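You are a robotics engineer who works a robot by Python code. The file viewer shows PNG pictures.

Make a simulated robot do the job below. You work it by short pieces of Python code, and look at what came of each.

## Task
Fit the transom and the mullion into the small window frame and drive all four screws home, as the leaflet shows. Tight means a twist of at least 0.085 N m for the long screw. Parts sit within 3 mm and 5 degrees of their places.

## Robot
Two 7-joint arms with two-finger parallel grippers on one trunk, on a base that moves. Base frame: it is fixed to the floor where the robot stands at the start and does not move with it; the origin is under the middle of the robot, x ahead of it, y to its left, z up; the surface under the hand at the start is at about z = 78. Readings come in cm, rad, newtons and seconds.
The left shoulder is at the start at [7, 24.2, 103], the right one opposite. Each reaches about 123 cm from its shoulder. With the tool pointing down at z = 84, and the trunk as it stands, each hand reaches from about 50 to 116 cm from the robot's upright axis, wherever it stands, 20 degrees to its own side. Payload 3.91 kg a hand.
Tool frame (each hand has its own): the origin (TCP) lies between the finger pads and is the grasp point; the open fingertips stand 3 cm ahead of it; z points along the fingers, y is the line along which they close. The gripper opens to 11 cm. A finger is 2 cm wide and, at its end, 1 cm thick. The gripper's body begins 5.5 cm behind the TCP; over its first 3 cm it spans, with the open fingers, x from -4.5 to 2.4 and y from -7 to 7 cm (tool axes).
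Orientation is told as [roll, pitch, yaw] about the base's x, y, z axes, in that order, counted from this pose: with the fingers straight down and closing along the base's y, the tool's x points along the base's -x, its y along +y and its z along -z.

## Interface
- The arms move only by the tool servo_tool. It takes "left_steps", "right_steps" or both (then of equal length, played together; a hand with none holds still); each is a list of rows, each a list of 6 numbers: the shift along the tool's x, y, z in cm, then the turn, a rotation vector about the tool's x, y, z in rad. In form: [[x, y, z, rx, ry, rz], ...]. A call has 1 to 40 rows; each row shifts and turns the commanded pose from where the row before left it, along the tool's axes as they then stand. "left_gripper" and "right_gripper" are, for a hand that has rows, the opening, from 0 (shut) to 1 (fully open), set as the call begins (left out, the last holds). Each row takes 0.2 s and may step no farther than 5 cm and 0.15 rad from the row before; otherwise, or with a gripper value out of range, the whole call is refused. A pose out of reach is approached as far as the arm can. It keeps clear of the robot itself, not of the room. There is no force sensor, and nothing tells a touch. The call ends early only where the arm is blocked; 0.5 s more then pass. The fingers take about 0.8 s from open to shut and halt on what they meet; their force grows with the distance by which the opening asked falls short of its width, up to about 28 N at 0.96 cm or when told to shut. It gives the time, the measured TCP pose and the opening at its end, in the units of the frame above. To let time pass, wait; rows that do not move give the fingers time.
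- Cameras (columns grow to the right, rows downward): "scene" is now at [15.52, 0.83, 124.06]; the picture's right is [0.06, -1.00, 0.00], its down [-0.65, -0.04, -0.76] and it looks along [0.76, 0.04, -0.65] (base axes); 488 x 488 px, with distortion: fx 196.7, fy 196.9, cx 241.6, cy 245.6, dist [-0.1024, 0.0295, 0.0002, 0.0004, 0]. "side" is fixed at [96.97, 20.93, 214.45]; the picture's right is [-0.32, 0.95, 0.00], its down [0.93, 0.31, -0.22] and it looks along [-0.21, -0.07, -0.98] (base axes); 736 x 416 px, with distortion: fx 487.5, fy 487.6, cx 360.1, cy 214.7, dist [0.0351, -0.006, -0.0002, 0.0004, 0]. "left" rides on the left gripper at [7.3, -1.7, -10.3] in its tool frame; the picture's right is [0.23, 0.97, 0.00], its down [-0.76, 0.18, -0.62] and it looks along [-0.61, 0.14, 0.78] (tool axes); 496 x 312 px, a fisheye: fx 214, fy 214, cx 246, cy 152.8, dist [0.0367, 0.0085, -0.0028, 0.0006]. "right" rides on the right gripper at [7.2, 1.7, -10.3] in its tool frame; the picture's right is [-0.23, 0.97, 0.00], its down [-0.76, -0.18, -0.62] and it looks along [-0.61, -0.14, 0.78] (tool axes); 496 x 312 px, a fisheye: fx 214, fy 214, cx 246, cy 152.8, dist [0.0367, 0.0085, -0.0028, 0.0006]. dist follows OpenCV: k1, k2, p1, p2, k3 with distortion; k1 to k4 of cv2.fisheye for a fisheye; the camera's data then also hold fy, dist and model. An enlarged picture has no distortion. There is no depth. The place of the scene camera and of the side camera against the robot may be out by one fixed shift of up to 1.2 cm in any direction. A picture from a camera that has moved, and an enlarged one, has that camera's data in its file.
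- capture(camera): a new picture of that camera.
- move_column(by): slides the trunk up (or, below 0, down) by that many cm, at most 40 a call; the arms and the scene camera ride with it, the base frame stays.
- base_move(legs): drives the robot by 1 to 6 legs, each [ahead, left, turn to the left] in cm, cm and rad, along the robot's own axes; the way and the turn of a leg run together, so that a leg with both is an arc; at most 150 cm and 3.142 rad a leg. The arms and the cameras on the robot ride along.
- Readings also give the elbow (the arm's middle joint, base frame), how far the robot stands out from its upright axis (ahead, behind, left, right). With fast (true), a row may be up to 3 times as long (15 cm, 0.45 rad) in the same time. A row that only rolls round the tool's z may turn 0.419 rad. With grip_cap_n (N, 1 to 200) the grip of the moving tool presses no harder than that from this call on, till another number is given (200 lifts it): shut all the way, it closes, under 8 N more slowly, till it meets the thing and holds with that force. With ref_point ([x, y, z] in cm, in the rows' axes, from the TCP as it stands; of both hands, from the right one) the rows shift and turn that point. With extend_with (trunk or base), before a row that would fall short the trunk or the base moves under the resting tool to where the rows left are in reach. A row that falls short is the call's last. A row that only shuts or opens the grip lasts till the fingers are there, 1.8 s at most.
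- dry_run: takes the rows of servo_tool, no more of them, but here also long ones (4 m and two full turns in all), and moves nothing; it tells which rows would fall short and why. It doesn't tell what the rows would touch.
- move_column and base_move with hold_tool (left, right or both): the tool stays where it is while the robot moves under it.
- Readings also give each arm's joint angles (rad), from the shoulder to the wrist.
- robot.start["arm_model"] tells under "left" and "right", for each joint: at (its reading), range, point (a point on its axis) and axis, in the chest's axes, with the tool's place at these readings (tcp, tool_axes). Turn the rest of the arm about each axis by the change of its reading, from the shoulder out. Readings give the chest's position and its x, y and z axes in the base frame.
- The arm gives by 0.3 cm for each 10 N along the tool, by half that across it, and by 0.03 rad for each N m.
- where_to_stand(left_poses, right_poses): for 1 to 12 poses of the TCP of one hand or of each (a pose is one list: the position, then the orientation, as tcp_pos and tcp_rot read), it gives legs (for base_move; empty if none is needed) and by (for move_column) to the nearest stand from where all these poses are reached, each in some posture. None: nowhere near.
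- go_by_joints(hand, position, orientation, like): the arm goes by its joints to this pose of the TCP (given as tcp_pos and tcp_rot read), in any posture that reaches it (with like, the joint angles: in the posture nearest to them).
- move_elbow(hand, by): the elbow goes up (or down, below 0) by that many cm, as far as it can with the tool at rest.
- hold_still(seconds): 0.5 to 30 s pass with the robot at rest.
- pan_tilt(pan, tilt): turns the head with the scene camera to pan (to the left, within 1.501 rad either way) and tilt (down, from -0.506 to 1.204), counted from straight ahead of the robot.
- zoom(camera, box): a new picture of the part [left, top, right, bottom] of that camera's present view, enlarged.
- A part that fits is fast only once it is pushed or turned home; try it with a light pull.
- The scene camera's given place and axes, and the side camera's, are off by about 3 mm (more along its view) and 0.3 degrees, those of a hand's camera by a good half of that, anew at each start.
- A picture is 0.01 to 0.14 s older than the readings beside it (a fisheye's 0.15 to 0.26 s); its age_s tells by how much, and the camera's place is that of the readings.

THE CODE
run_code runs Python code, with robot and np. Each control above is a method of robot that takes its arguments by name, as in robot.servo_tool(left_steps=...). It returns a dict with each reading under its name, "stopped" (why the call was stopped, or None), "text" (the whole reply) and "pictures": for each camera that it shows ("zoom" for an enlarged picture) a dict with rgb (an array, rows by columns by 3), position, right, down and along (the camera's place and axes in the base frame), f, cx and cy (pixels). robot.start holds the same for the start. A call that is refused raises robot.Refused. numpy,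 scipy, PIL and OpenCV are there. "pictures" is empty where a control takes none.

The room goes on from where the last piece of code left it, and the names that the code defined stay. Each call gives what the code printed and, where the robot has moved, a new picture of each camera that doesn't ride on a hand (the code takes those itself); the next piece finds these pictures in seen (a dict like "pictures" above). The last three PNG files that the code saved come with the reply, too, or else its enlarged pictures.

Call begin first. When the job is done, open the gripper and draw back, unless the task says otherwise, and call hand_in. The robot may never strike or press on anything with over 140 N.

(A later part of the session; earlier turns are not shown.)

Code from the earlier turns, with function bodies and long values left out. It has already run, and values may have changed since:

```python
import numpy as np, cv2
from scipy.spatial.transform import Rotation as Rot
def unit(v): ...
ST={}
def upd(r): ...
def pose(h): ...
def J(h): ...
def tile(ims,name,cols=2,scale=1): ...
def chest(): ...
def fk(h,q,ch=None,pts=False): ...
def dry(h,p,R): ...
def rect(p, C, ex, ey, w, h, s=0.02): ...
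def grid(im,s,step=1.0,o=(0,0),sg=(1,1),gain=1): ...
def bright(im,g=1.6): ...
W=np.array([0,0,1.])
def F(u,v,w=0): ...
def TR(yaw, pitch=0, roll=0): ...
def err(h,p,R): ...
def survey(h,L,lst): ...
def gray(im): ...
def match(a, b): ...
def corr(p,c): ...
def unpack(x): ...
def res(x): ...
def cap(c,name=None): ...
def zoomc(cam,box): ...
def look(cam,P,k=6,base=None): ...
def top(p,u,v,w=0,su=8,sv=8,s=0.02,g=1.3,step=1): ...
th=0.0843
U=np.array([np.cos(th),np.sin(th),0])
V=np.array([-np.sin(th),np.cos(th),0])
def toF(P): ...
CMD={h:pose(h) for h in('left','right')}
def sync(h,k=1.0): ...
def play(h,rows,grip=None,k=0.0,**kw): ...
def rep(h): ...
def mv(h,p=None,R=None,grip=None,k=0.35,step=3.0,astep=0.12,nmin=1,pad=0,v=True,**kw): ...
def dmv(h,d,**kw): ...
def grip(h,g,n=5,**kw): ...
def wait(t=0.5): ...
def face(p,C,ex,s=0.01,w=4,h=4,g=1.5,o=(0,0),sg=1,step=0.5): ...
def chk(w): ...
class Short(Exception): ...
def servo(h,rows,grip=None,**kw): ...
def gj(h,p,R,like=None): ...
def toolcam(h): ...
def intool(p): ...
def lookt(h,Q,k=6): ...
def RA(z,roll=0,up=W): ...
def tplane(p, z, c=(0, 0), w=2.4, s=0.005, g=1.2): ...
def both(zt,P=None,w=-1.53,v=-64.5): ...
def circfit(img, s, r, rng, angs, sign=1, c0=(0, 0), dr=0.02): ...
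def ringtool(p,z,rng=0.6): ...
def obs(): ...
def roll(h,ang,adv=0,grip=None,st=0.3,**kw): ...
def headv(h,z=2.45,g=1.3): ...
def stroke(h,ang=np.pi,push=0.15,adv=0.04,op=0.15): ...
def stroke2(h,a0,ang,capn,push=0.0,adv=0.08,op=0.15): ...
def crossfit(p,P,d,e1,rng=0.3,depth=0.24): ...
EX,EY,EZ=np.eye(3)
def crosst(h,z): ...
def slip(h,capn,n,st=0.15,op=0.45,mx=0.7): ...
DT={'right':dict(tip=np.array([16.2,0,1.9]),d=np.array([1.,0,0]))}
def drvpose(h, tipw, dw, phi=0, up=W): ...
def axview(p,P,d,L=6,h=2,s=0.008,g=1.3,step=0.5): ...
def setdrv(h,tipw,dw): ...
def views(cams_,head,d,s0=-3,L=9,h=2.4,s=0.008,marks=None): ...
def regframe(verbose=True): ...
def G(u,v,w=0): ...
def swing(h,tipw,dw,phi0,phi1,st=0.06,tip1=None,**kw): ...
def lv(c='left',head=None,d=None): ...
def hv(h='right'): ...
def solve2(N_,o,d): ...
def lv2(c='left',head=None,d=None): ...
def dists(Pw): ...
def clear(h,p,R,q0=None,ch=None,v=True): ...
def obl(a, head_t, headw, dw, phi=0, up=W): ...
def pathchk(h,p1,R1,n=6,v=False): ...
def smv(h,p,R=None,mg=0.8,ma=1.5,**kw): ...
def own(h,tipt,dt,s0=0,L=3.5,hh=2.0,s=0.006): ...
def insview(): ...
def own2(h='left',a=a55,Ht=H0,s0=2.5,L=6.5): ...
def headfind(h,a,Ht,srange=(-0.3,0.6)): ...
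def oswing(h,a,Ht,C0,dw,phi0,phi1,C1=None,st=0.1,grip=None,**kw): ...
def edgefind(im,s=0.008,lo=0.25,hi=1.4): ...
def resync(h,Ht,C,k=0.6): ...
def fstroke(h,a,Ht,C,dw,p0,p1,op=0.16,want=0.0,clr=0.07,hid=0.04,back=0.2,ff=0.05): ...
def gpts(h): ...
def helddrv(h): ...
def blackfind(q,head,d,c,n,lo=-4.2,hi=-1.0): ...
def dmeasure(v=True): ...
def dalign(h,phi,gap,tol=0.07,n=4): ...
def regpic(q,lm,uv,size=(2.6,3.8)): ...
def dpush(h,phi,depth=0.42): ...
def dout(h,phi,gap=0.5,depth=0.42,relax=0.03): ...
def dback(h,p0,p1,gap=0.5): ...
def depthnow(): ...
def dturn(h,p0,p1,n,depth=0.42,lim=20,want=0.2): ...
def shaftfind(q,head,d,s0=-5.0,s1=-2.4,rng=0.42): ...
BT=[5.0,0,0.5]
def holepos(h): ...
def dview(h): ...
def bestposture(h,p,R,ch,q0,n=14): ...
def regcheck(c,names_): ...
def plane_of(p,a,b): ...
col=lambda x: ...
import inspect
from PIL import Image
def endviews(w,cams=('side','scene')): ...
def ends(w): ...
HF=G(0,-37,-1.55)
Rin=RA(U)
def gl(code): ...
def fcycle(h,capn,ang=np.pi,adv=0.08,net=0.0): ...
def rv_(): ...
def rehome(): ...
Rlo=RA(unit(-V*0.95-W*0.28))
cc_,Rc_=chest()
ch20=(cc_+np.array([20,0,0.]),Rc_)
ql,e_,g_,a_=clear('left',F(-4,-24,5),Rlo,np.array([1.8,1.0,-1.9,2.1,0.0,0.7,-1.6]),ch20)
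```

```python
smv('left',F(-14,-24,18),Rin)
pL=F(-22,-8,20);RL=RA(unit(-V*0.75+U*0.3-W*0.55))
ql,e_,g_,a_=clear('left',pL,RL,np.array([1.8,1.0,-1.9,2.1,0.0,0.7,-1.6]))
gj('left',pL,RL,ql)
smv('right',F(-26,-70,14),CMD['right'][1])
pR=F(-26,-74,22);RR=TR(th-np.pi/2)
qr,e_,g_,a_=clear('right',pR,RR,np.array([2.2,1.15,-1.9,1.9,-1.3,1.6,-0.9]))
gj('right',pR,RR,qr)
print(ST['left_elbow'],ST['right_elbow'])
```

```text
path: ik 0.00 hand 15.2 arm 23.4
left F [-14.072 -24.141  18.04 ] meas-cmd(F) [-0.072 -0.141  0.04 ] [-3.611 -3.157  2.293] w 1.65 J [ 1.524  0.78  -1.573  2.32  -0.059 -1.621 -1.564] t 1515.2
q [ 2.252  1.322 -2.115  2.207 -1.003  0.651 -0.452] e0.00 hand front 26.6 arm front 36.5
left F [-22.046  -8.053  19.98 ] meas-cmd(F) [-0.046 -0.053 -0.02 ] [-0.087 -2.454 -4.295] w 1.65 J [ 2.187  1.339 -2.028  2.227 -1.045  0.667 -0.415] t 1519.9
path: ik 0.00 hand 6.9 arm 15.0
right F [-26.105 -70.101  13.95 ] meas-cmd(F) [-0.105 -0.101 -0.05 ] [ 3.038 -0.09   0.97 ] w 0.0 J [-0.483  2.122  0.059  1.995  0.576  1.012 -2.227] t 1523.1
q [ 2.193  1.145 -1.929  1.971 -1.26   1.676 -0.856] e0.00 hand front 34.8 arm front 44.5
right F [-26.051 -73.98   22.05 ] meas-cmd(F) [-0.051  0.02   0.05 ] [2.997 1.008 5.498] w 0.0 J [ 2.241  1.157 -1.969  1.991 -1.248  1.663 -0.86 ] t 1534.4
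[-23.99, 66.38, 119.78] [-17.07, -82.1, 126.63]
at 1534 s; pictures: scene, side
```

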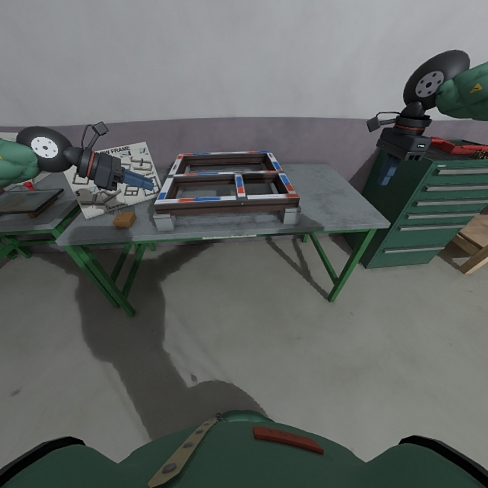

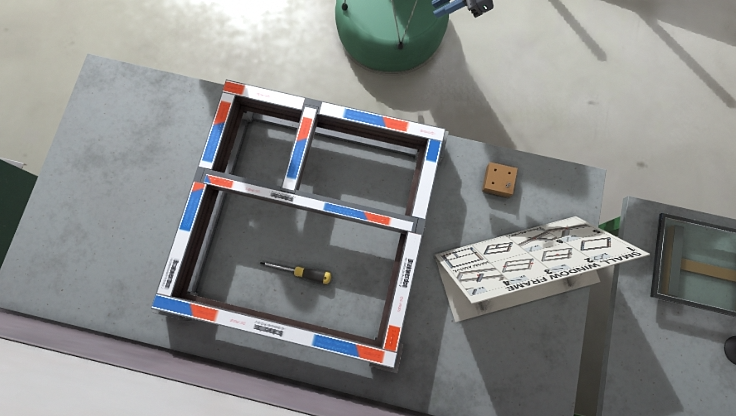

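```python
r=robot.base_move(legs=[[38,9,-0.008]]);upd(r);print(r['stopped'],r['robot x, y, heading'])
wait();sync('left');sync('right');rep('left');rep('right')
q=look('side',F(46,-31,-11.2),4);Image.fromarray(top(q,46,-31,-11.15,su=8,sv=24,s=0.02)).save('b.png')
clear('right',F(46,-26,10),TR(th-np.pi/2));clear('right',F(46,-26,-9.3),TR(th-np.pi/2))
```

```text
None [-6.85, -0.94, -0.011]
left F [16.776 -2.903 20.18 ] meas-cmd(F) [0. 0. 0.] [ 0.  0. -0.] w 1.65 J [ 2.176  1.335 -2.018  2.222 -1.044  0.672 -0.414] t 1538.6
right F [ 12.229 -68.825  21.9  ] meas-cmd(F) [0. 0. 0.] [-0.  0.  0.] w 0.0 J [ 2.241  1.157 -1.969  1.99  -1.248  1.663 -0.86 ] t 1538.6
q [ 1.74   0.16  -1.734  1.044 -1.358  1.542 -0.793] e0.00 hand back 17.0 arm front 20.5
q [ 1.626  0.125 -1.949  1.028 -1.324  1.288 -0.803] e0.00 hand back 6.9 arm transom 8.4
at 1539 s; pictures: scene, side, b.png
```

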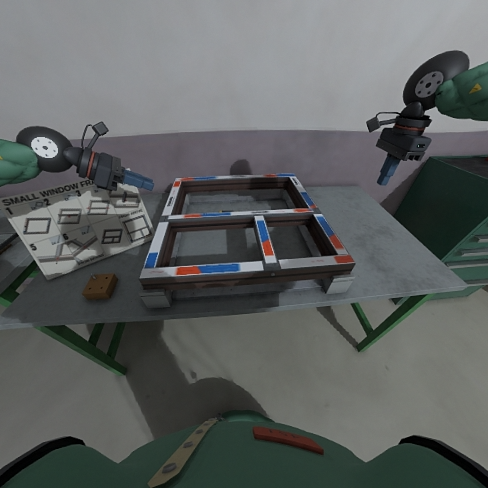

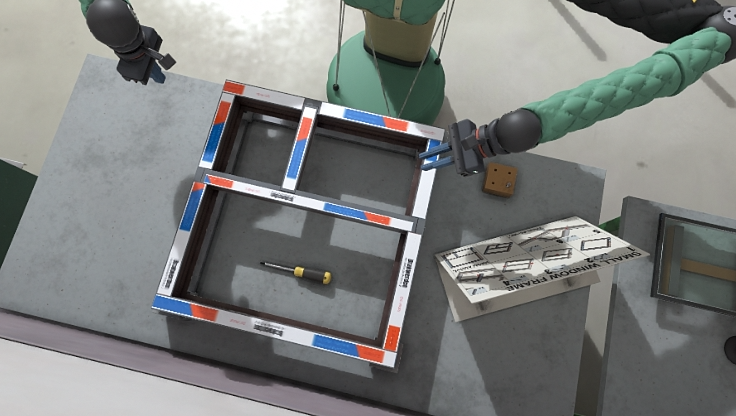

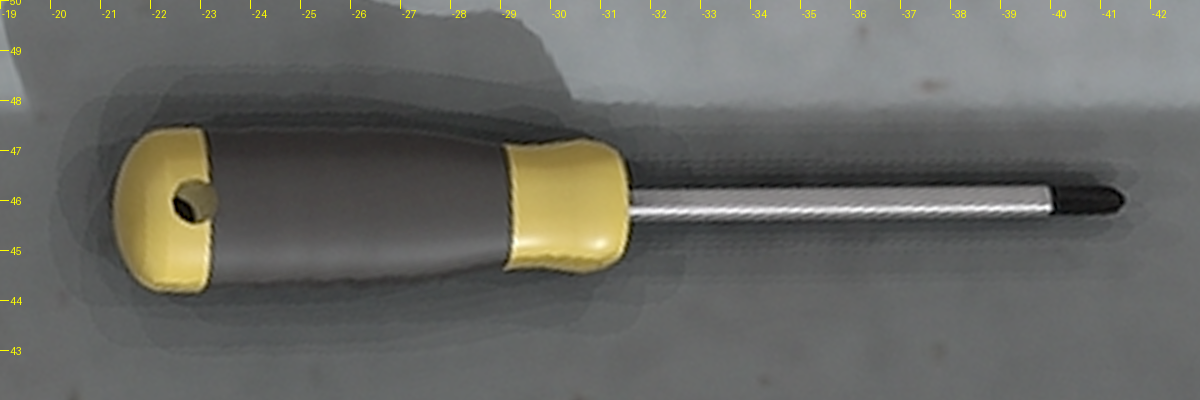

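```python
Rp=TR(th-np.pi/2+0.007)
smv('right',F(40,-34,18),Rp,grip=0.5)
smv('right',F(45.87,-26,4),Rp)
smv('right',F(45.87,-26,-6),Rp,step=1.5,pad=1)
wait();sync('right',0.7)
q=lookt('right',[2,0,5.1],2.2)
Image.fromarray(grid(rect(intool(q),[1.5,0,5.15],EY,-EX,8,11,0.02),0.02,1,(0,1.5),(1,-1),1.3)).save('b.png')
print(ST['right_elbow'])
```

```text
path: ik 0.00 hand 23.7 arm 27.4
right F [ 40.172 -33.863  18.16 ] meas-cmd(F) [0.172 0.137 0.16 ] [-3.006  0.981 -1.505] w 5.5 J [ 1.97   0.349 -1.894  1.328 -1.169  1.491 -0.763] t 1542.6
path: ik 0.00 hand 11.8 arm 19.7
right F [ 45.945 -25.871   4.11 ] meas-cmd(F) [0.075 0.129 0.11 ] [-1.006  0.994 -1.504] w 5.5 J [ 1.794  0.166 -1.929  1.115 -1.232  1.382 -0.787] t 1544.4
path: ik 0.00 hand 7.0 arm 11.4
right F [ 45.98  -25.934  -5.73 ] meas-cmd(F) [0.11  0.066 0.27 ] [-1.006  0.994 -1.504] w 5.5 J [ 1.703  0.152 -1.976  1.101 -1.276  1.286 -0.784] t 1546.4
[53.69, -30.35, 117.98]
at 1547 s; pictures: scene, side, b.png
```

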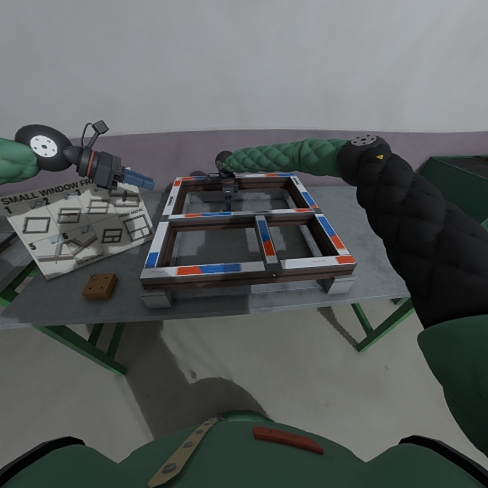

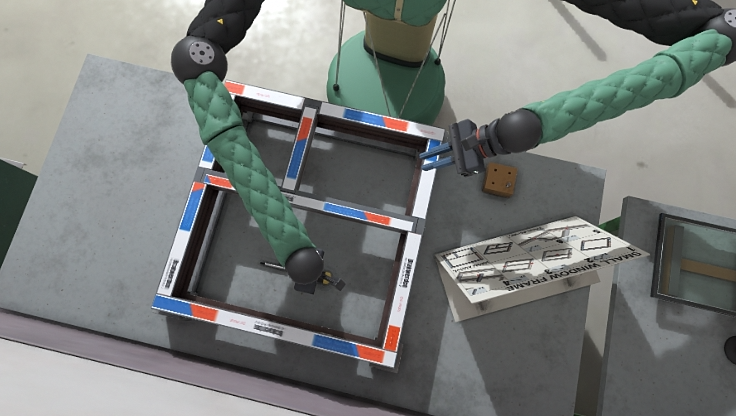

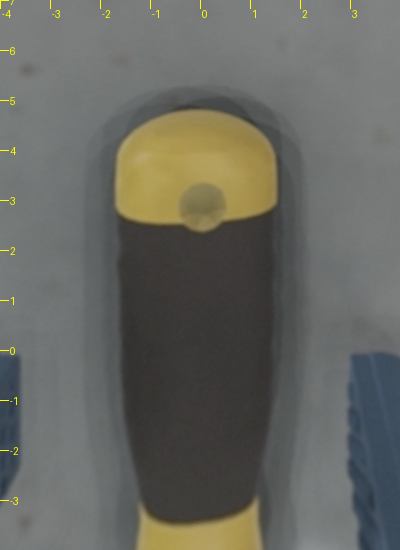

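```python
mv('right',F(45.87,-26,-9.3),Rp,step=0.8,pad=2,k=0.5)
play('right',[[0.]*6]*2,0.5,grip_cap_n=10)
play('right',[[0.]*6]*9,0);print(ST['right_grip_width']);wait();rep('right')
setdrv('right',F(45.95,-41.8,-12.35),F(45.95,-41.8,-12.35)-F(45.86,-26,-11.15));helddrv('right')
dmv('right',(0,0,3),step=0.6);dmv('right',(0,0,15),step=2,pad=1)
wait();print(holepos('right'))
p_,R_=CMD['right'];t_=p_+R_@DT['right']['tip'];d_=R_@DT['right']['d']
ims,N_=views(['side','scene','left'],t_,d_,-4.5,11,2.4,0.011);tile(ims,'b.png',1)
Image.fromarray(bright(lookt('right',BT,6),1.3)).save('c.png')
```

```text
right F [ 45.79  -26.049  -9.31 ] meas-cmd(F) [-0.08  -0.049 -0.01 ] [-1.006  0.994 -1.504] w 5.5 J [ 1.667  0.148 -1.986  1.094 -1.297  1.257 -0.78 ] t 1548.4
3.29
right F [ 45.815 -26.101  -9.26 ] meas-cmd(F) [-0.014 -0.077  0.045] [3.489 1.524 1.25 ] w 3.29 J [ 1.667  0.148 -1.983  1.093 -1.295  1.26  -0.787] t 1553.4
{'tip': array([-15.775,   0.023,   3.053]), 'd': array([-0.997, -0.001,  0.076])}
right F [ 45.86  -25.934  -6.33 ] meas-cmd(F) [ 0.03   0.09  -0.025] [1.489 1.51  1.249] w 3.27 J [ 1.693  0.155 -1.967  1.105 -1.288  1.288 -0.782] t 1555.2
right F [ 45.838 -26.193   8.63 ] meas-cmd(F) [ 0.008 -0.169 -0.065] [1.496 0.51  1.248] w 3.19 J [ 1.845  0.169 -1.922  1.114 -1.196  1.421 -0.799] t 1557.4
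(np.float64(-109.5), np.float64(107.10000000000002), np.float64(310.0), np.int32(304))
side n [ 0.996  0.012 -0.086] cam [ 55.744 -10.379 123.904]
scene n [ 0.403 -0.067  0.913] cam [-33.557 -24.691  41.994]
left n [ 0.625 -0.056  0.779] cam [16.78   1.698 32.143]
at 1558 s; pictures: scene, side, b.png, c.png
```

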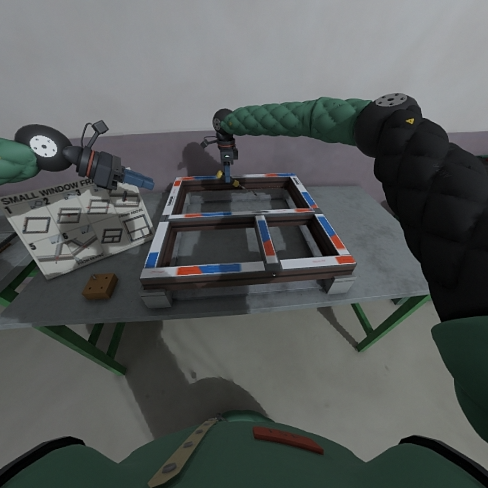

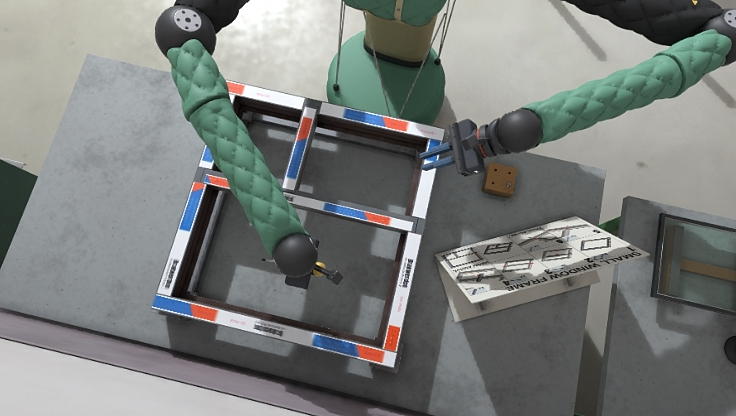

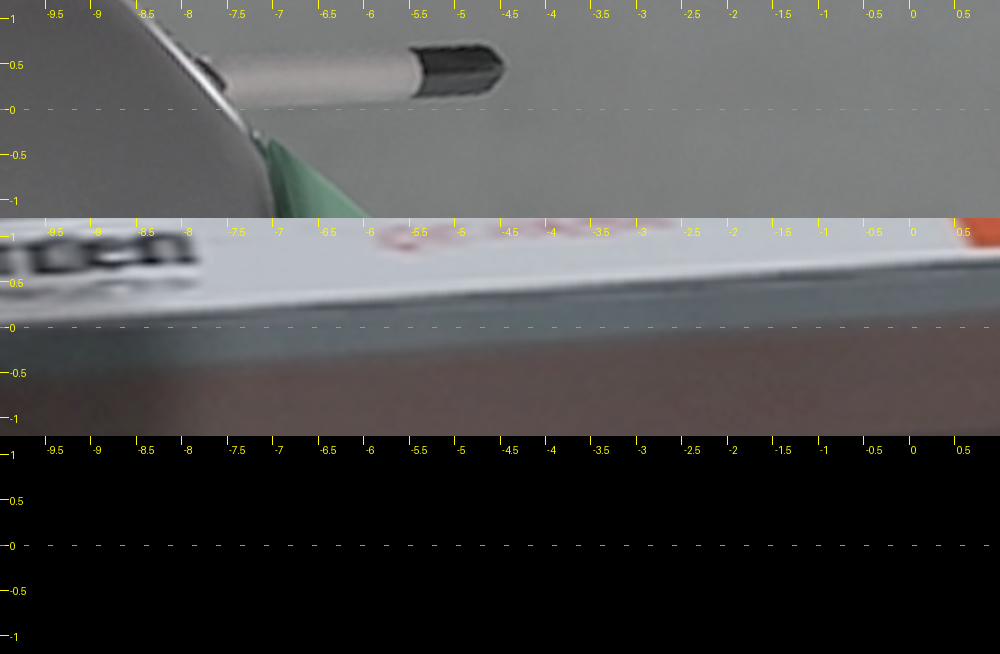

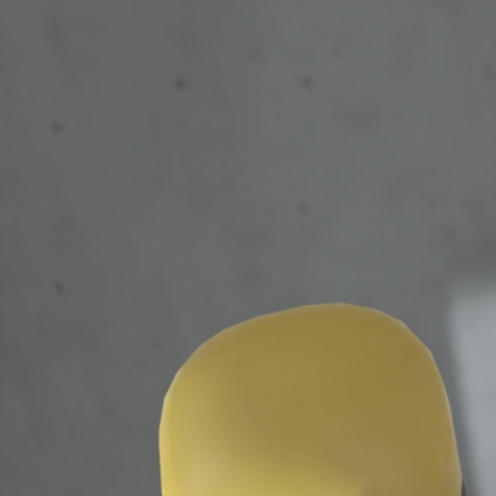

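```python
q=look('scene',F(46,-32,4),4);Image.fromarray(face(q,F(46,-32,4),-V,0.03,26,18,1.5,(32,4),step=1)).save('c.png')
mv('right',F(45.87,-26,-3),Rp,step=1.5,k=0.3)
mv('right',F(45.87,-26,-9.25),Rp,step=0.5,pad=2,k=0.3)
print(ST['right_grip_width'])
play('right',[[0.]*6]*6,0.42);wait()
q=lookt('right',[2,0,1.85],2.2)
ims=[grid(rect(intool(q),[1.5,0,1.85],EY,-EX,8,11,0.02),0.02,1,(0,1.5),(1,-1),1.3)]
tile(ims,'b.png',1)
q=look('side',F(46,-31,-11.2),4);Image.fromarray(top(q,46,-31,-11.15,su=8,sv=24,s=0.02)).save('d.png')
```

```text
right F [ 45.861 -26.155  -2.93 ] meas-cmd(F) [-0.009 -0.155  0.07 ] [-2.992 -1.025  2.498] w 3.19 J [ 1.731  0.161 -1.969  1.117 -1.264  1.309 -0.784] t 1560.0
right F [ 45.752 -26.136  -9.3  ] meas-cmd(F) [-0.118 -0.136 -0.05 ] [-0.992 -1.008  2.497] w 3.16 J [ 1.663  0.147 -1.984  1.089 -1.3    1.258 -0.787] t 1563.0
3.16
at 1565 s; pictures: scene, side, c.png, b.png, d.png
```

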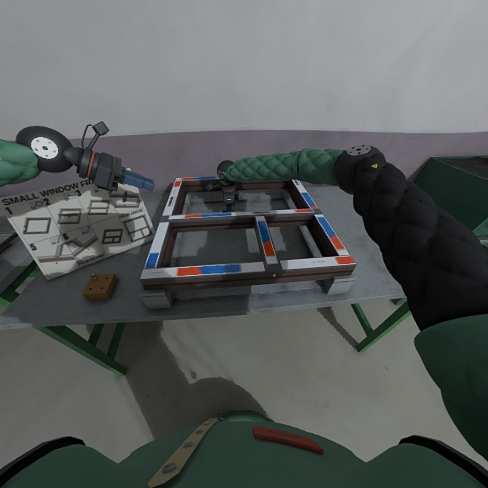

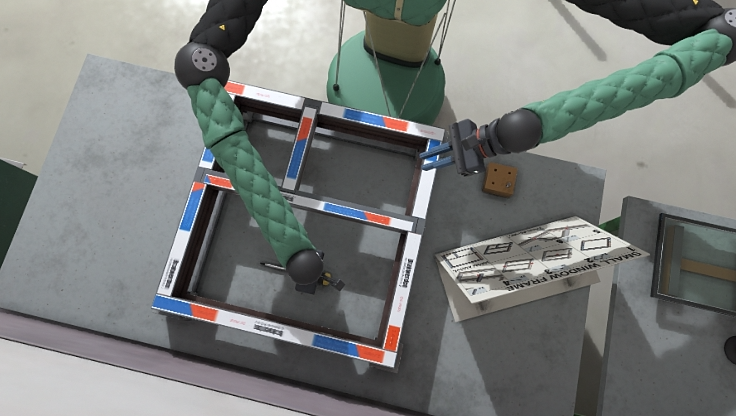

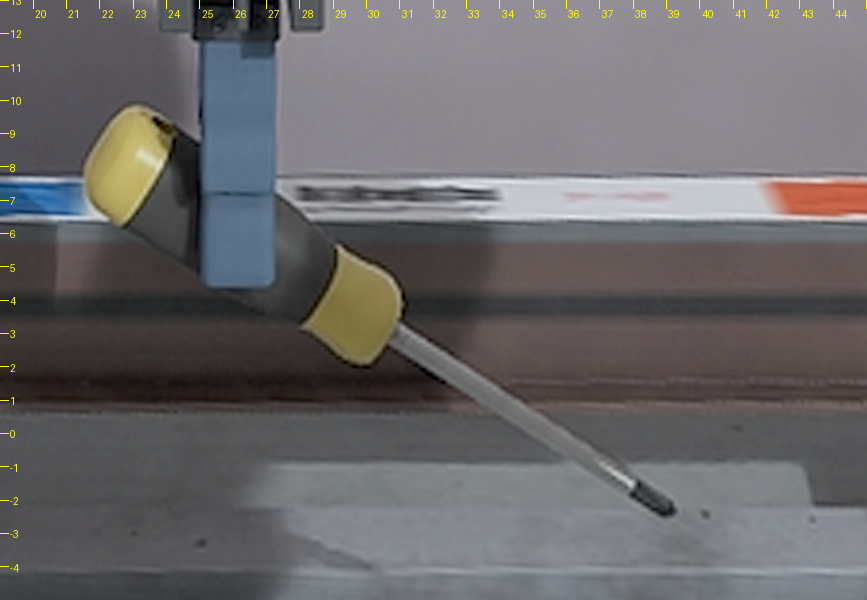

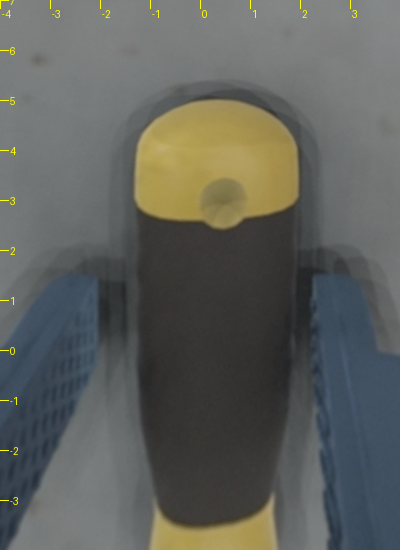

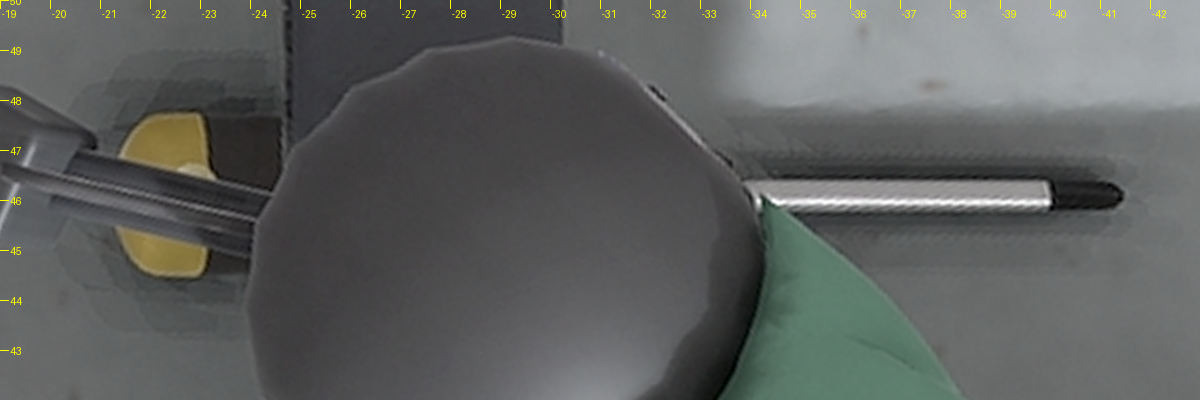

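```python
play('right',[[-0.25,0.3,0,0,0,0],[-0.25,0,0,0,0,0],[0.]*6]);wait();rep('right')
play('right',[[0.]*6]*9,0);print(ST['right_grip_width'])
for k_ in range(2):
    play('right',[[0,0.12,0,0,0,0]]*2+[[0,-0.12,0,0,0,0]]*2+[[0.]*6]);print(ST['right_grip_width'])
    if ST['right_grip_width']<3.21: break
rep('right')
q=lookt('right',[2,0,1.85],2.2)
Image.fromarray(grid(rect(intool(q),[1.5,0,1.85],EY,-EX,8,11,0.02),0.02,1,(0,1.5),(1,-1),1.3)).save('b.png')
```

```text
right F [ 46.22  -26.657  -9.28 ] meas-cmd(F) [ 0.082 -0.119 -0.015] [6.288 1.355 1.751] w 4.59 J [ 1.66   0.154 -1.979  1.084 -1.297  1.257 -0.799] t 1566.7
3.35
3.35
3.35
right F [ 46.055 -26.472  -9.26 ] meas-cmd(F) [-0.084  0.066  0.005] [4.279 2.339 2.752] w 3.35 J [ 1.66   0.154 -1.979  1.086 -1.3    1.258 -0.798] t 1572.0
at 1572 s; pictures: scene, side, b.png
```

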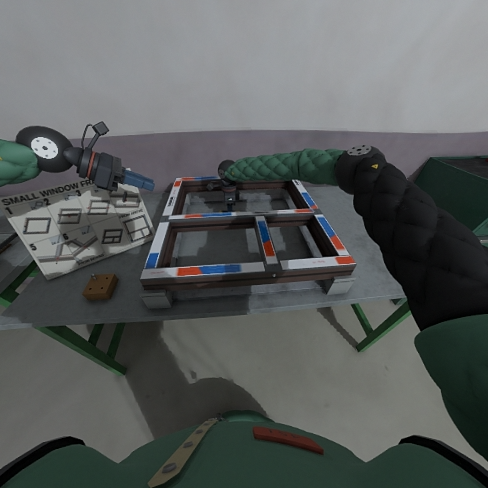

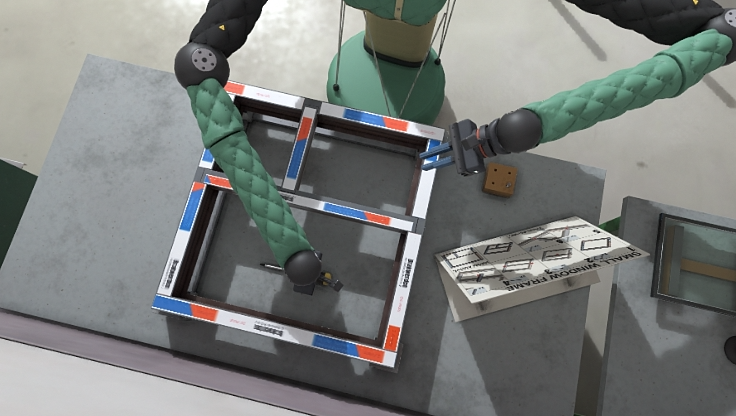

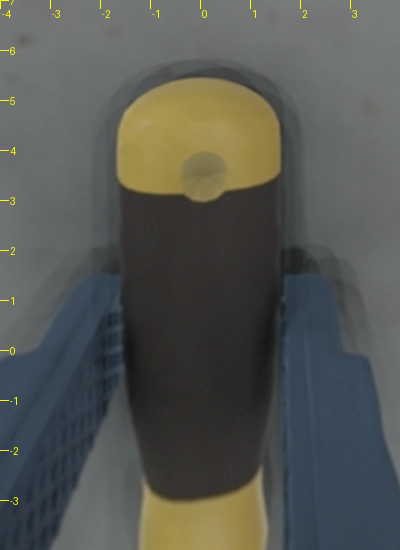

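```python
dmv('right',(0,0,2.5),step=0.8)
for k_ in range(5):
    play('right',[[0,0,0,0.12,0,0],[0,0,0,-0.12,0,0],[0,0,0,-0.12,0,0],[0,0,0,0.12,0,0],[0.]*6]);print(ST['right_grip_width'])
    if ST['right_grip_width']<3.22: break
wait(1.0);print(ST['right_grip_width'])
q=lookt('right',[2,0,1.85],2.2)
Image.fromarray(grid(rect(intool(q),[1.5,0,1.85],EY,-EX,8,11,0.02),0.02,1,(0,1.5),(1,-1),1.3)).save('b.png')
```

```text
right F [ 46.052 -26.502  -6.82 ] meas-cmd(F) [-0.086  0.036 -0.055] [4.297 0.339 2.748] w 3.35 J [ 1.684  0.159 -1.967  1.094 -1.292  1.281 -0.796] t 1573.1
3.35
3.35
3.32
3.28
3.29
3.29
at 1584 s; pictures: scene, side, b.png
```

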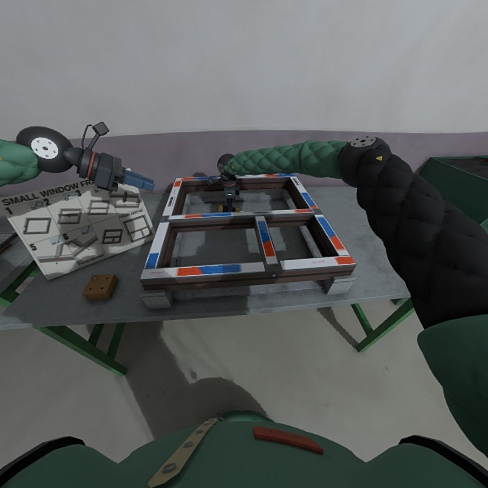

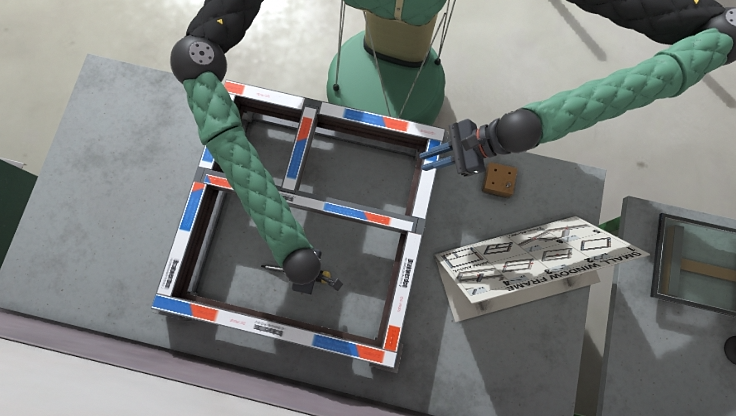

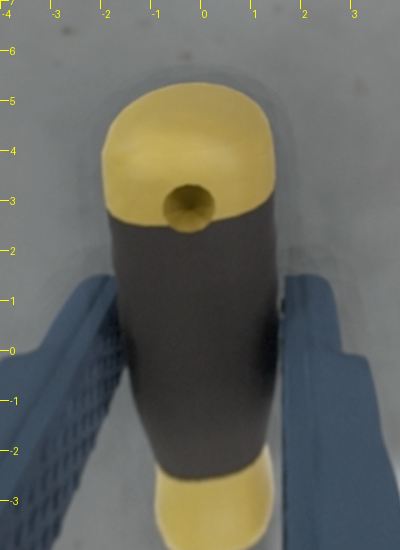

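```python
for k_ in range(6):
    dmv('right',(0,0,1.5),step=0.75,v=False);wait(0.7);print(toF(pose('right')[0])[2],ST['right_grip_width'])
    if ST['right_grip_width']<3.21: break
q=lookt('right',[2,0,1.85],2.2)
Image.fromarray(grid(rect(intool(q),[1.5,0,1.85],EY,-EX,8,11,0.02),0.02,1,(0,1.5),(1,-1),1.3)).save('b.png')
```

```text
-5.280000000000001 3.29
-3.6599999999999966 3.28
-2.3100000000000023 3.28
-0.7000000000000028 3.28
0.6800000000000068 3.28
2.260000000000005 3.28
at 1593 s; pictures: scene, side, b.png
```

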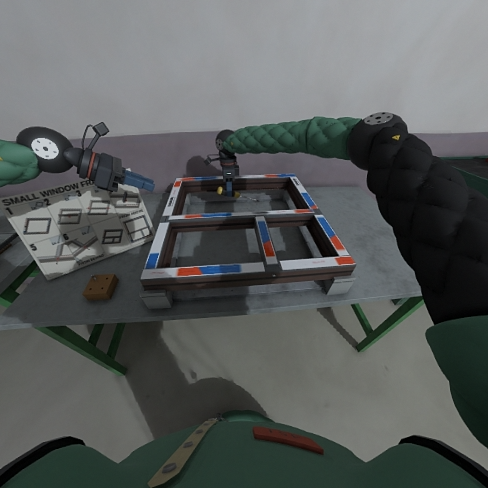

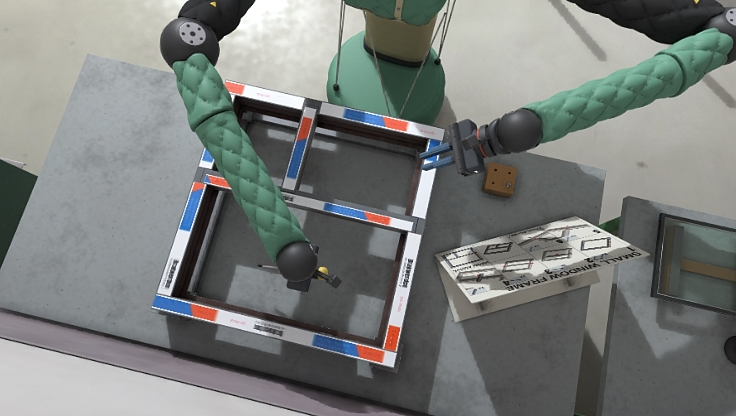

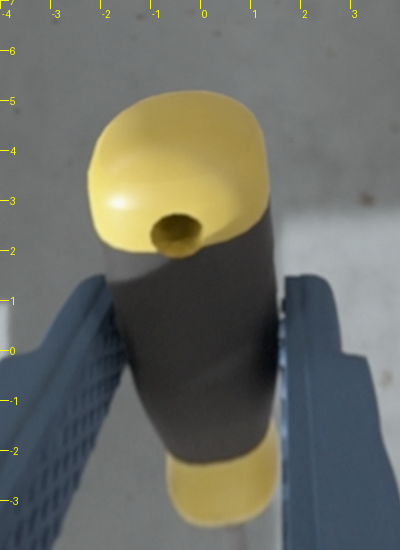

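```python
mv('right',F(46.1,-26.5,-5),Rp,step=1.0,k=0.3,v=False)
mv('right',F(46.1,-26.5,-9.25),Rp,step=0.5,pad=2,k=0.3)
play('right',[[0.]*6]*6,0.42);wait()
dmv('right',(0,0,3.5),step=1,pad=1);wait();sync('right',0.7)
q=lookt('right',[2,0,5.3],2.2)
Image.fromarray(top(q,46,-25,-11.2,su=8,sv=11,s=0.02)).save('b.png')
q=look('side',F(46,-31,-11.2),4);Image.fromarray(top(q,46,-31,-11.15,su=8,sv=24,s=0.02)).save('d.png')
```

```text
right F [ 46.169 -26.552  -9.13 ] meas-cmd(F) [ 0.069 -0.052  0.12 ] [3.961 4.039 5.504] w 3.21 J [ 1.667  0.148 -1.993  1.082 -1.283  1.251 -0.805] t 1597.5
right F [ 46.119 -26.548  -5.86 ] meas-cmd(F) [-0.002 -0.032 -0.146] [ 1.852 -5.185  1.835] w 4.62 J [ 1.717  0.157 -2.     1.107 -1.253  1.269 -0.799] t 1600.7
at 1601 s; pictures: scene, side, b.png, d.png
```

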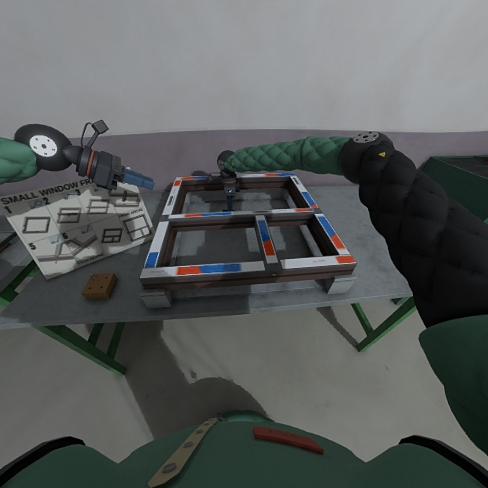

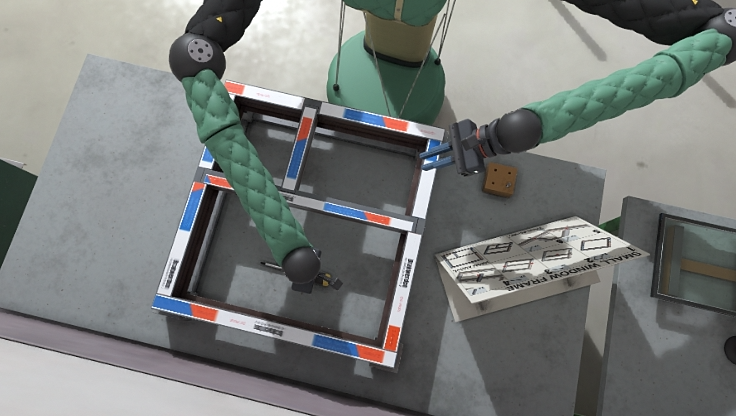

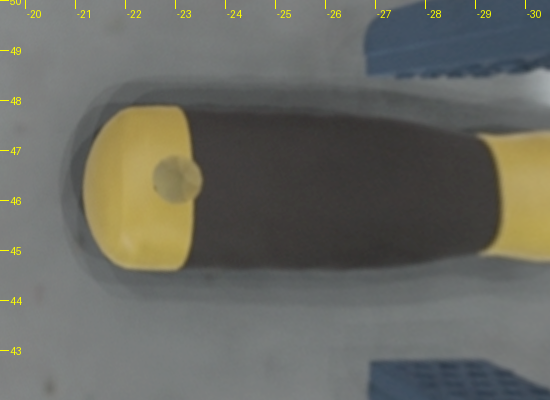

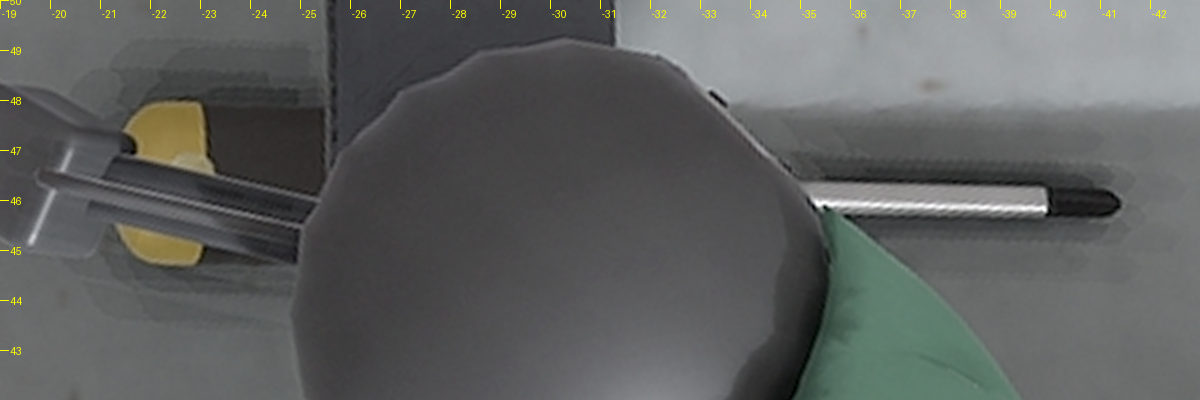

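```python
dD=unit(F(45.82,-41.68,-12.35)-F(46.22,-25.9,-11.2));Ag=F(46.22,-25.9,-11.2)
dh=unit(dD*np.array([1,1,0]));Rp=TR(th-np.pi/2-0.024)
Rt=Rot.from_rotvec(dh*np.radians(-18)).as_matrix()@Rp;print(np.array([U,V,W])@Rt[:,2])
smv('right',Ag-Rt[:,2]*5.2,Rt,grip=0.38,step=1,astep=0.06,pad=1,k=0.5)
smv('right',Ag-Rt[:,2]*3.4,Rt,step=0.5,pad=1,k=0.5);wait()
q=lookt('right',[2,0,3.4],2.2)
ims=[grid(rect(intool(q),[1.5,0,3.4],EY,-EX,8,11,0.02),0.02,1,(0,1.5),(1,-1),1.3)];tile(ims,'b.png',1)
```

```text
[-0.309  0.008 -0.951]
path: ik 0.00 hand 2.7 arm 7.8
right F [ 47.979 -26.033  -6.16 ] meas-cmd(F) [ 0.152 -0.092  0.095] [ 0.702  4.825 -0.435] w 4.3 J [ 1.614  0.002 -1.946  0.702 -1.075  1.621 -0.99 ] t 1603.5
path: ik 0.00 hand 1.1 arm 6.7
right F [ 47.203 -26.068  -8.01 ] meas-cmd(F) [-0.067 -0.141 -0.044] [-1.372  1.873  1.562] w 4.16 J [ 1.604  0.016 -1.95   0.74  -1.086  1.595 -0.972] t 1604.6
at 1605 s; pictures: scene, side, b.png
```

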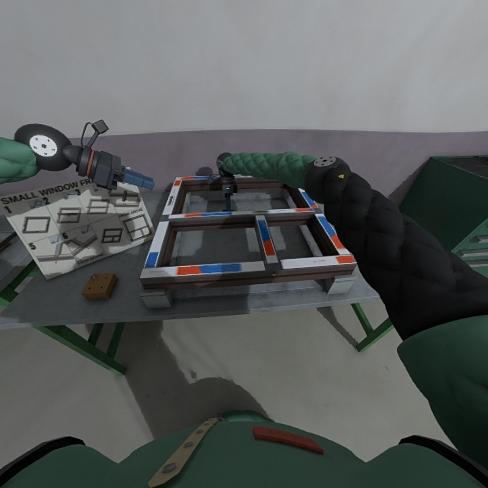

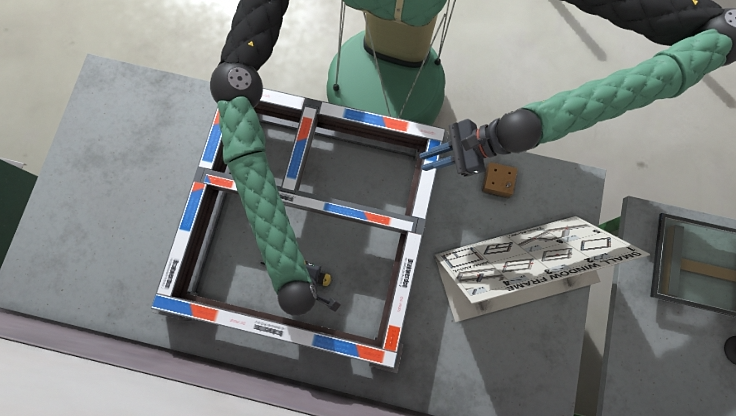

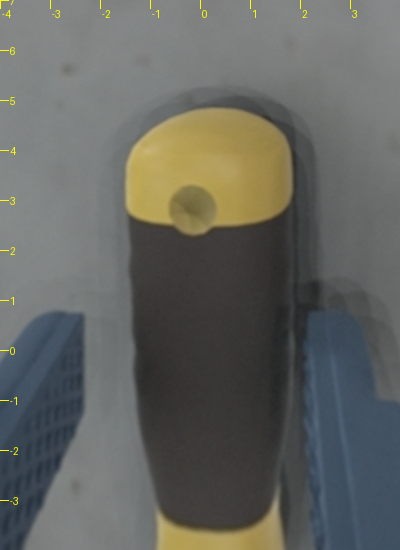

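```python
play('right',[[0,0.1,0.5,0,0,0],[0,0.03,0.5,0,0,0],[0.]*6],0.36);wait();rep('right')
play('right',[[0.]*6]*8,0);print(ST['right_grip_width'])
p_,R_=CMD['right'];Ac=p_+R_@np.array([0,0,2.4])
mv('right',Ac+W*0.15-Rp[:,2]*2.4,Rp,astep=0.05,k=0.3,pad=1);print(ST['right_grip_width'])
q=lookt('right',[2,0,2.4],2.2)
ims=[grid(rect(intool(q),[1.5,0,2.4],EY,-EX,8,11,0.02),0.02,1,(0,1.5),(1,-1),1.3)];tile(ims,'b.png',1)
```

```text
right F [ 46.954 -25.806  -8.93 ] meas-cmd(F) [-0.096  0.187  0.049] [-3.78  -2.99  -1.212] w 3.98 J [ 1.595  0.017 -1.953  0.745 -1.093  1.581 -0.967] t 1606.9
3.25
right F [ 46.327 -25.863  -8.62 ] meas-cmd(F) [0.02  0.113 0.091] [ 2.999 -0.068  2.496] w 3.16 J [ 1.695  0.133 -2.025  1.079 -1.244  1.241 -0.773] t 1611.1
3.16
at 1611 s; pictures: scene, side, b.png
```

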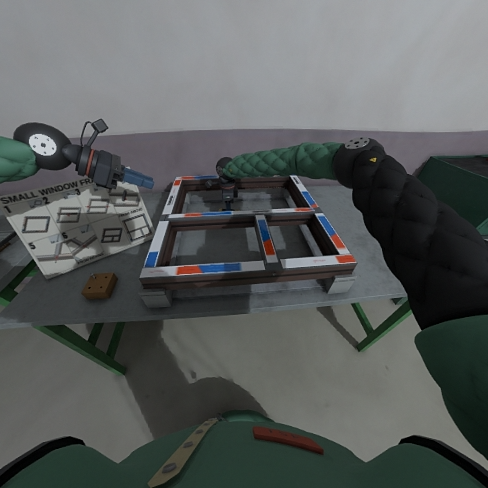

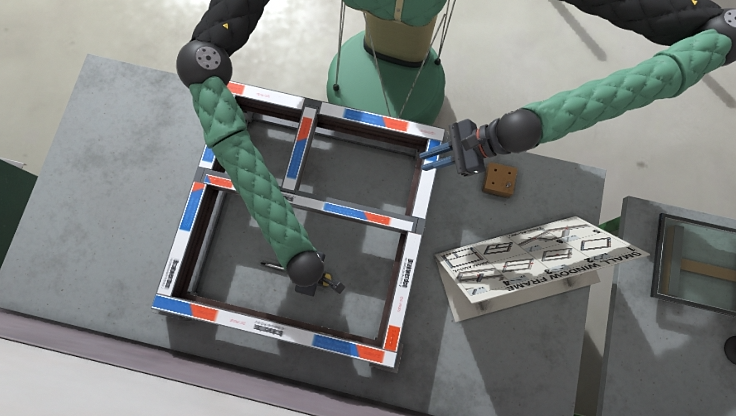

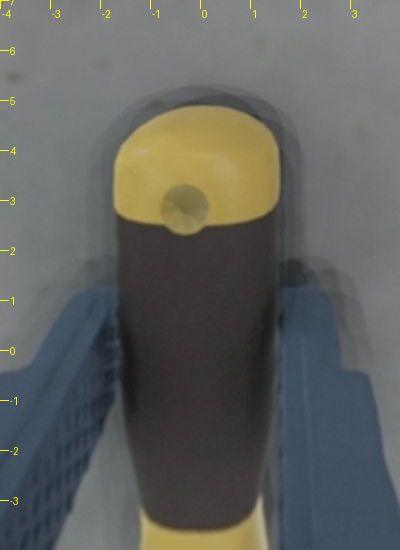

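```python
dmv('right',(0,0,-0.95),step=0.15,pad=2);wait();rep('right')
dmv('right',(0,0,0.45),step=0.15,pad=1);wait();rep('right')
setdrv('right',F(45.85,-41.68,-12.3),F(45.85,-41.68,-12.3)-F(46.25,-25.9,-11.13));helddrv('right')
dmv('right',(0,0,3),step=0.6);dmv('right',(0,0,15),step=1.5,pad=1)
wait(1.5);print(holepos('right'),ST['right_grip_width'])
p_,R_=CMD['right'];t_=p_+R_@DT['right']['tip'];d_=R_@DT['right']['d']
ims,N_=views(['side','scene'],t_,d_,-4.5,11,3.4,0.011);tile(ims,'b.png',1)
Image.fromarray(bright(lookt('right',BT,6),1.3)).save('c.png')
```

```text
right F [ 46.409 -25.96   -9.29 ] meas-cmd(F) [ 0.096 -0.018  0.344] [ 4.099 -0.097 -0.253] w 3.15 J [ 1.684  0.129 -2.023  1.066 -1.248  1.239 -0.778] t 1612.9
right F [ 46.419 -25.961  -9.29 ] meas-cmd(F) [ 0.106 -0.019  0.344] [ 4.122  0.903 -0.25 ] w 3.15 J [ 1.684  0.129 -2.023  1.065 -1.246  1.241 -0.778] t 1613.4
right F [ 46.359 -25.966  -9.28 ] meas-cmd(F) [ 0.046 -0.024 -0.096] [ 2.123  0.95  -0.251] w 3.15 J [ 1.688  0.133 -2.023  1.075 -1.248  1.239 -0.773] t 1614.6
right F [ 46.242 -26.037  -9.26 ] meas-cmd(F) [-0.071 -0.094 -0.076] [ 2.123  0.95  -0.251] w 3.15 J [ 1.688  0.133 -2.023  1.077 -1.248  1.239 -0.773] t 1615.1
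{'tip': array([-15.747,  -0.097,   3.102]), 'd': array([-0.997, -0.002,  0.073])}
right F [ 46.276 -25.989  -6.22 ] meas-cmd(F) [-0.037 -0.047 -0.036] [ 2.123  0.95  -0.251] w 3.15 J [ 1.716  0.141 -2.007  1.087 -1.239  1.267 -0.771] t 1616.4
right F [ 46.246 -25.876   8.7  ] meas-cmd(F) [-0.067  0.066 -0.116] [ 4.122  0.903 -0.25 ] w 3.15 J [ 1.852  0.155 -1.939  1.091 -1.173  1.414 -0.784] t 1619.0
(np.float64(-0.5), np.float64(190.05), np.float64(304.5), np.int32(248)) 3.15
side n [ 0.997 -0.019 -0.078] cam [ 55.744 -10.379 123.904]
scene n [ 0.4   -0.078  0.913] cam [-33.538 -24.693  41.964]
at 1620 s; pictures: scene, side, b.png, c.png
```

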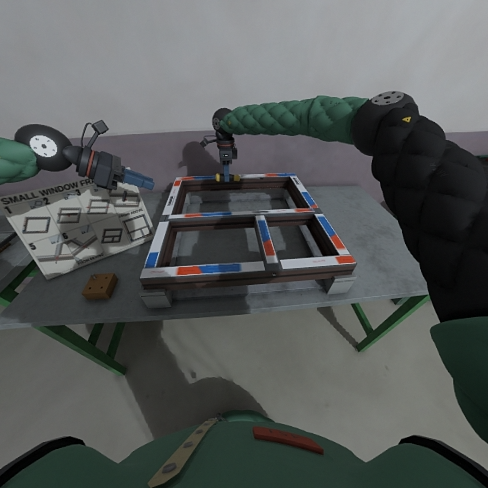

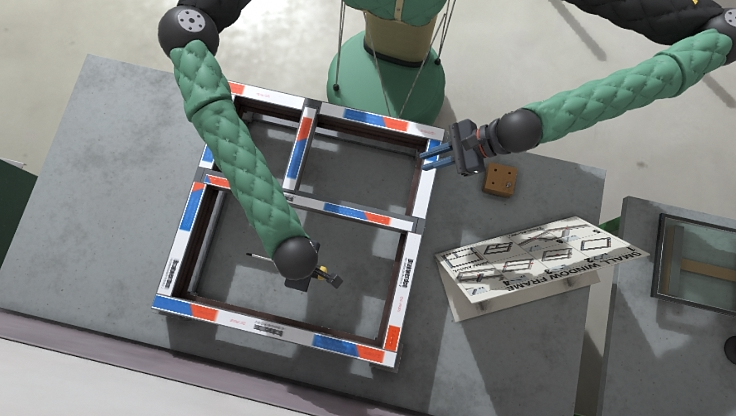

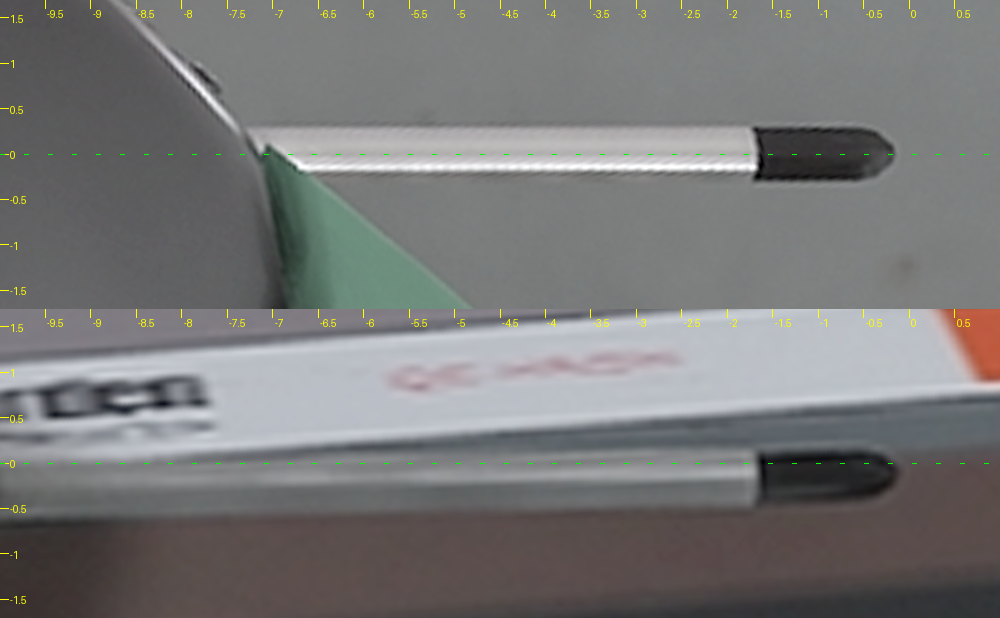

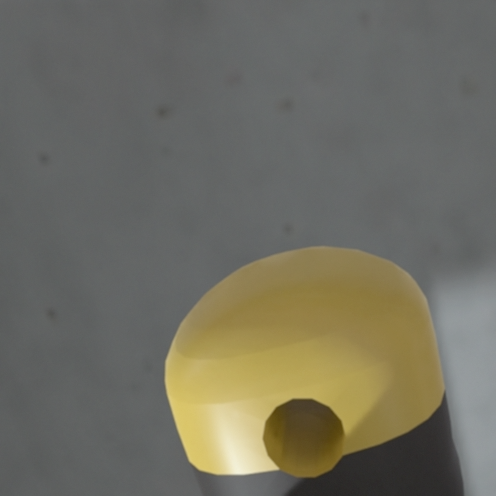

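```python
BT=[4.2,0,0.5]
DT['right']['tip']=DT['right']['tip']+np.array([0.1,0,0.18])
smv('right',F(20,-48,18),TR(th),astep=0.08,step=2)
r=robot.base_move(legs=[[-25,0,0]]);upd(r);print(r['stopped'],r['robot x, y, heading'])
wait();sync('left');sync('right')
HEADF=HF-U*0.41
p_,R_=drvpose('right',HEADF-U*5+W*6,U,0);smv('right',p_,R_,step=2)
p_,R_=drvpose('right',HEADF-U*2.5,U,0);smv('right',p_,R_,step=1,pad=1)
Rlo=RA(unit(-V*0.95-W*0.28));plo=F(-4.5,-24,5.5)
pathchk('left',plo,Rlo,v=True);print(dry('left',plo,Rlo))
for ph in(-0.7,0.7): clear('right',*drvpose('right',HEADF-U*0.5,U,ph))
```

```text
path: ik 0.00 hand 10.0 arm 25.0
right F [ 19.976 -47.812  17.96 ] meas-cmd(F) [-0.024  0.188 -0.04 ] [-0.  -2.  -0.3] w 3.15 J [ 2.014  0.801 -1.812  1.927 -1.265  1.538 -2.145] t 1625.0
None [-31.48, -0.9, -0.001]
path: ik 0.00 hand 9.5 arm 28.2
right F [-21.164 -37.16    6.58 ] meas-cmd(F) [-0.007 -0.134 -0.001] [-0.846  3.085 -3.458] w 3.15 J [ 1.946  0.78  -1.866  2.347 -1.475  1.358 -1.702] t 1630.7
path: ik 0.00 hand 7.7 arm 22.5
right F [-18.769 -36.971   0.51 ] meas-cmd(F) [-0.113  0.055 -0.071] [ 0.153  2.085 -4.386] w 3.15 J [ 1.864  0.756 -1.918  2.299 -1.585  1.311 -1.709] t 1632.7
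q [ 2.079  1.261 -2.012  2.196 -0.963  0.562 -0.535] e0.00 hand front 17.2 arm front 26.4
q [ 1.971  1.195 -1.969  2.18  -0.887  0.481 -0.651] e0.00 hand front 13.7 arm front 22.0
q [ 1.844  1.129 -1.898  2.153 -0.807  0.425 -0.78 ] e0.00 hand front 10.9 arm front 17.7
q [ 1.709  1.061 -1.809  2.117 -0.733  0.397 -0.909] e0.00 hand front 8.1 arm front 13.7
q [ 1.575  0.989 -1.716  2.07  -0.672  0.392 -1.034] e0.00 hand front 5.4 arm front 10.0
q [ 1.451  0.913 -1.628  2.013 -0.623  0.408 -1.151] e0.00 hand front 2.7 arm front 6.3
path: ik 0.00 hand 2.7 arm 6.3
every row is in reach
q [ 1.966  0.361 -2.119  2.137 -1.533  1.744 -1.605] e0.00 hand front 5.7 arm front 17.7
q [ 1.617  1.033 -1.768  2.243 -1.343  0.783 -2.138] e0.00 hand front 5.7 arm front 17.7
at 1633 s; pictures: scene, side
```

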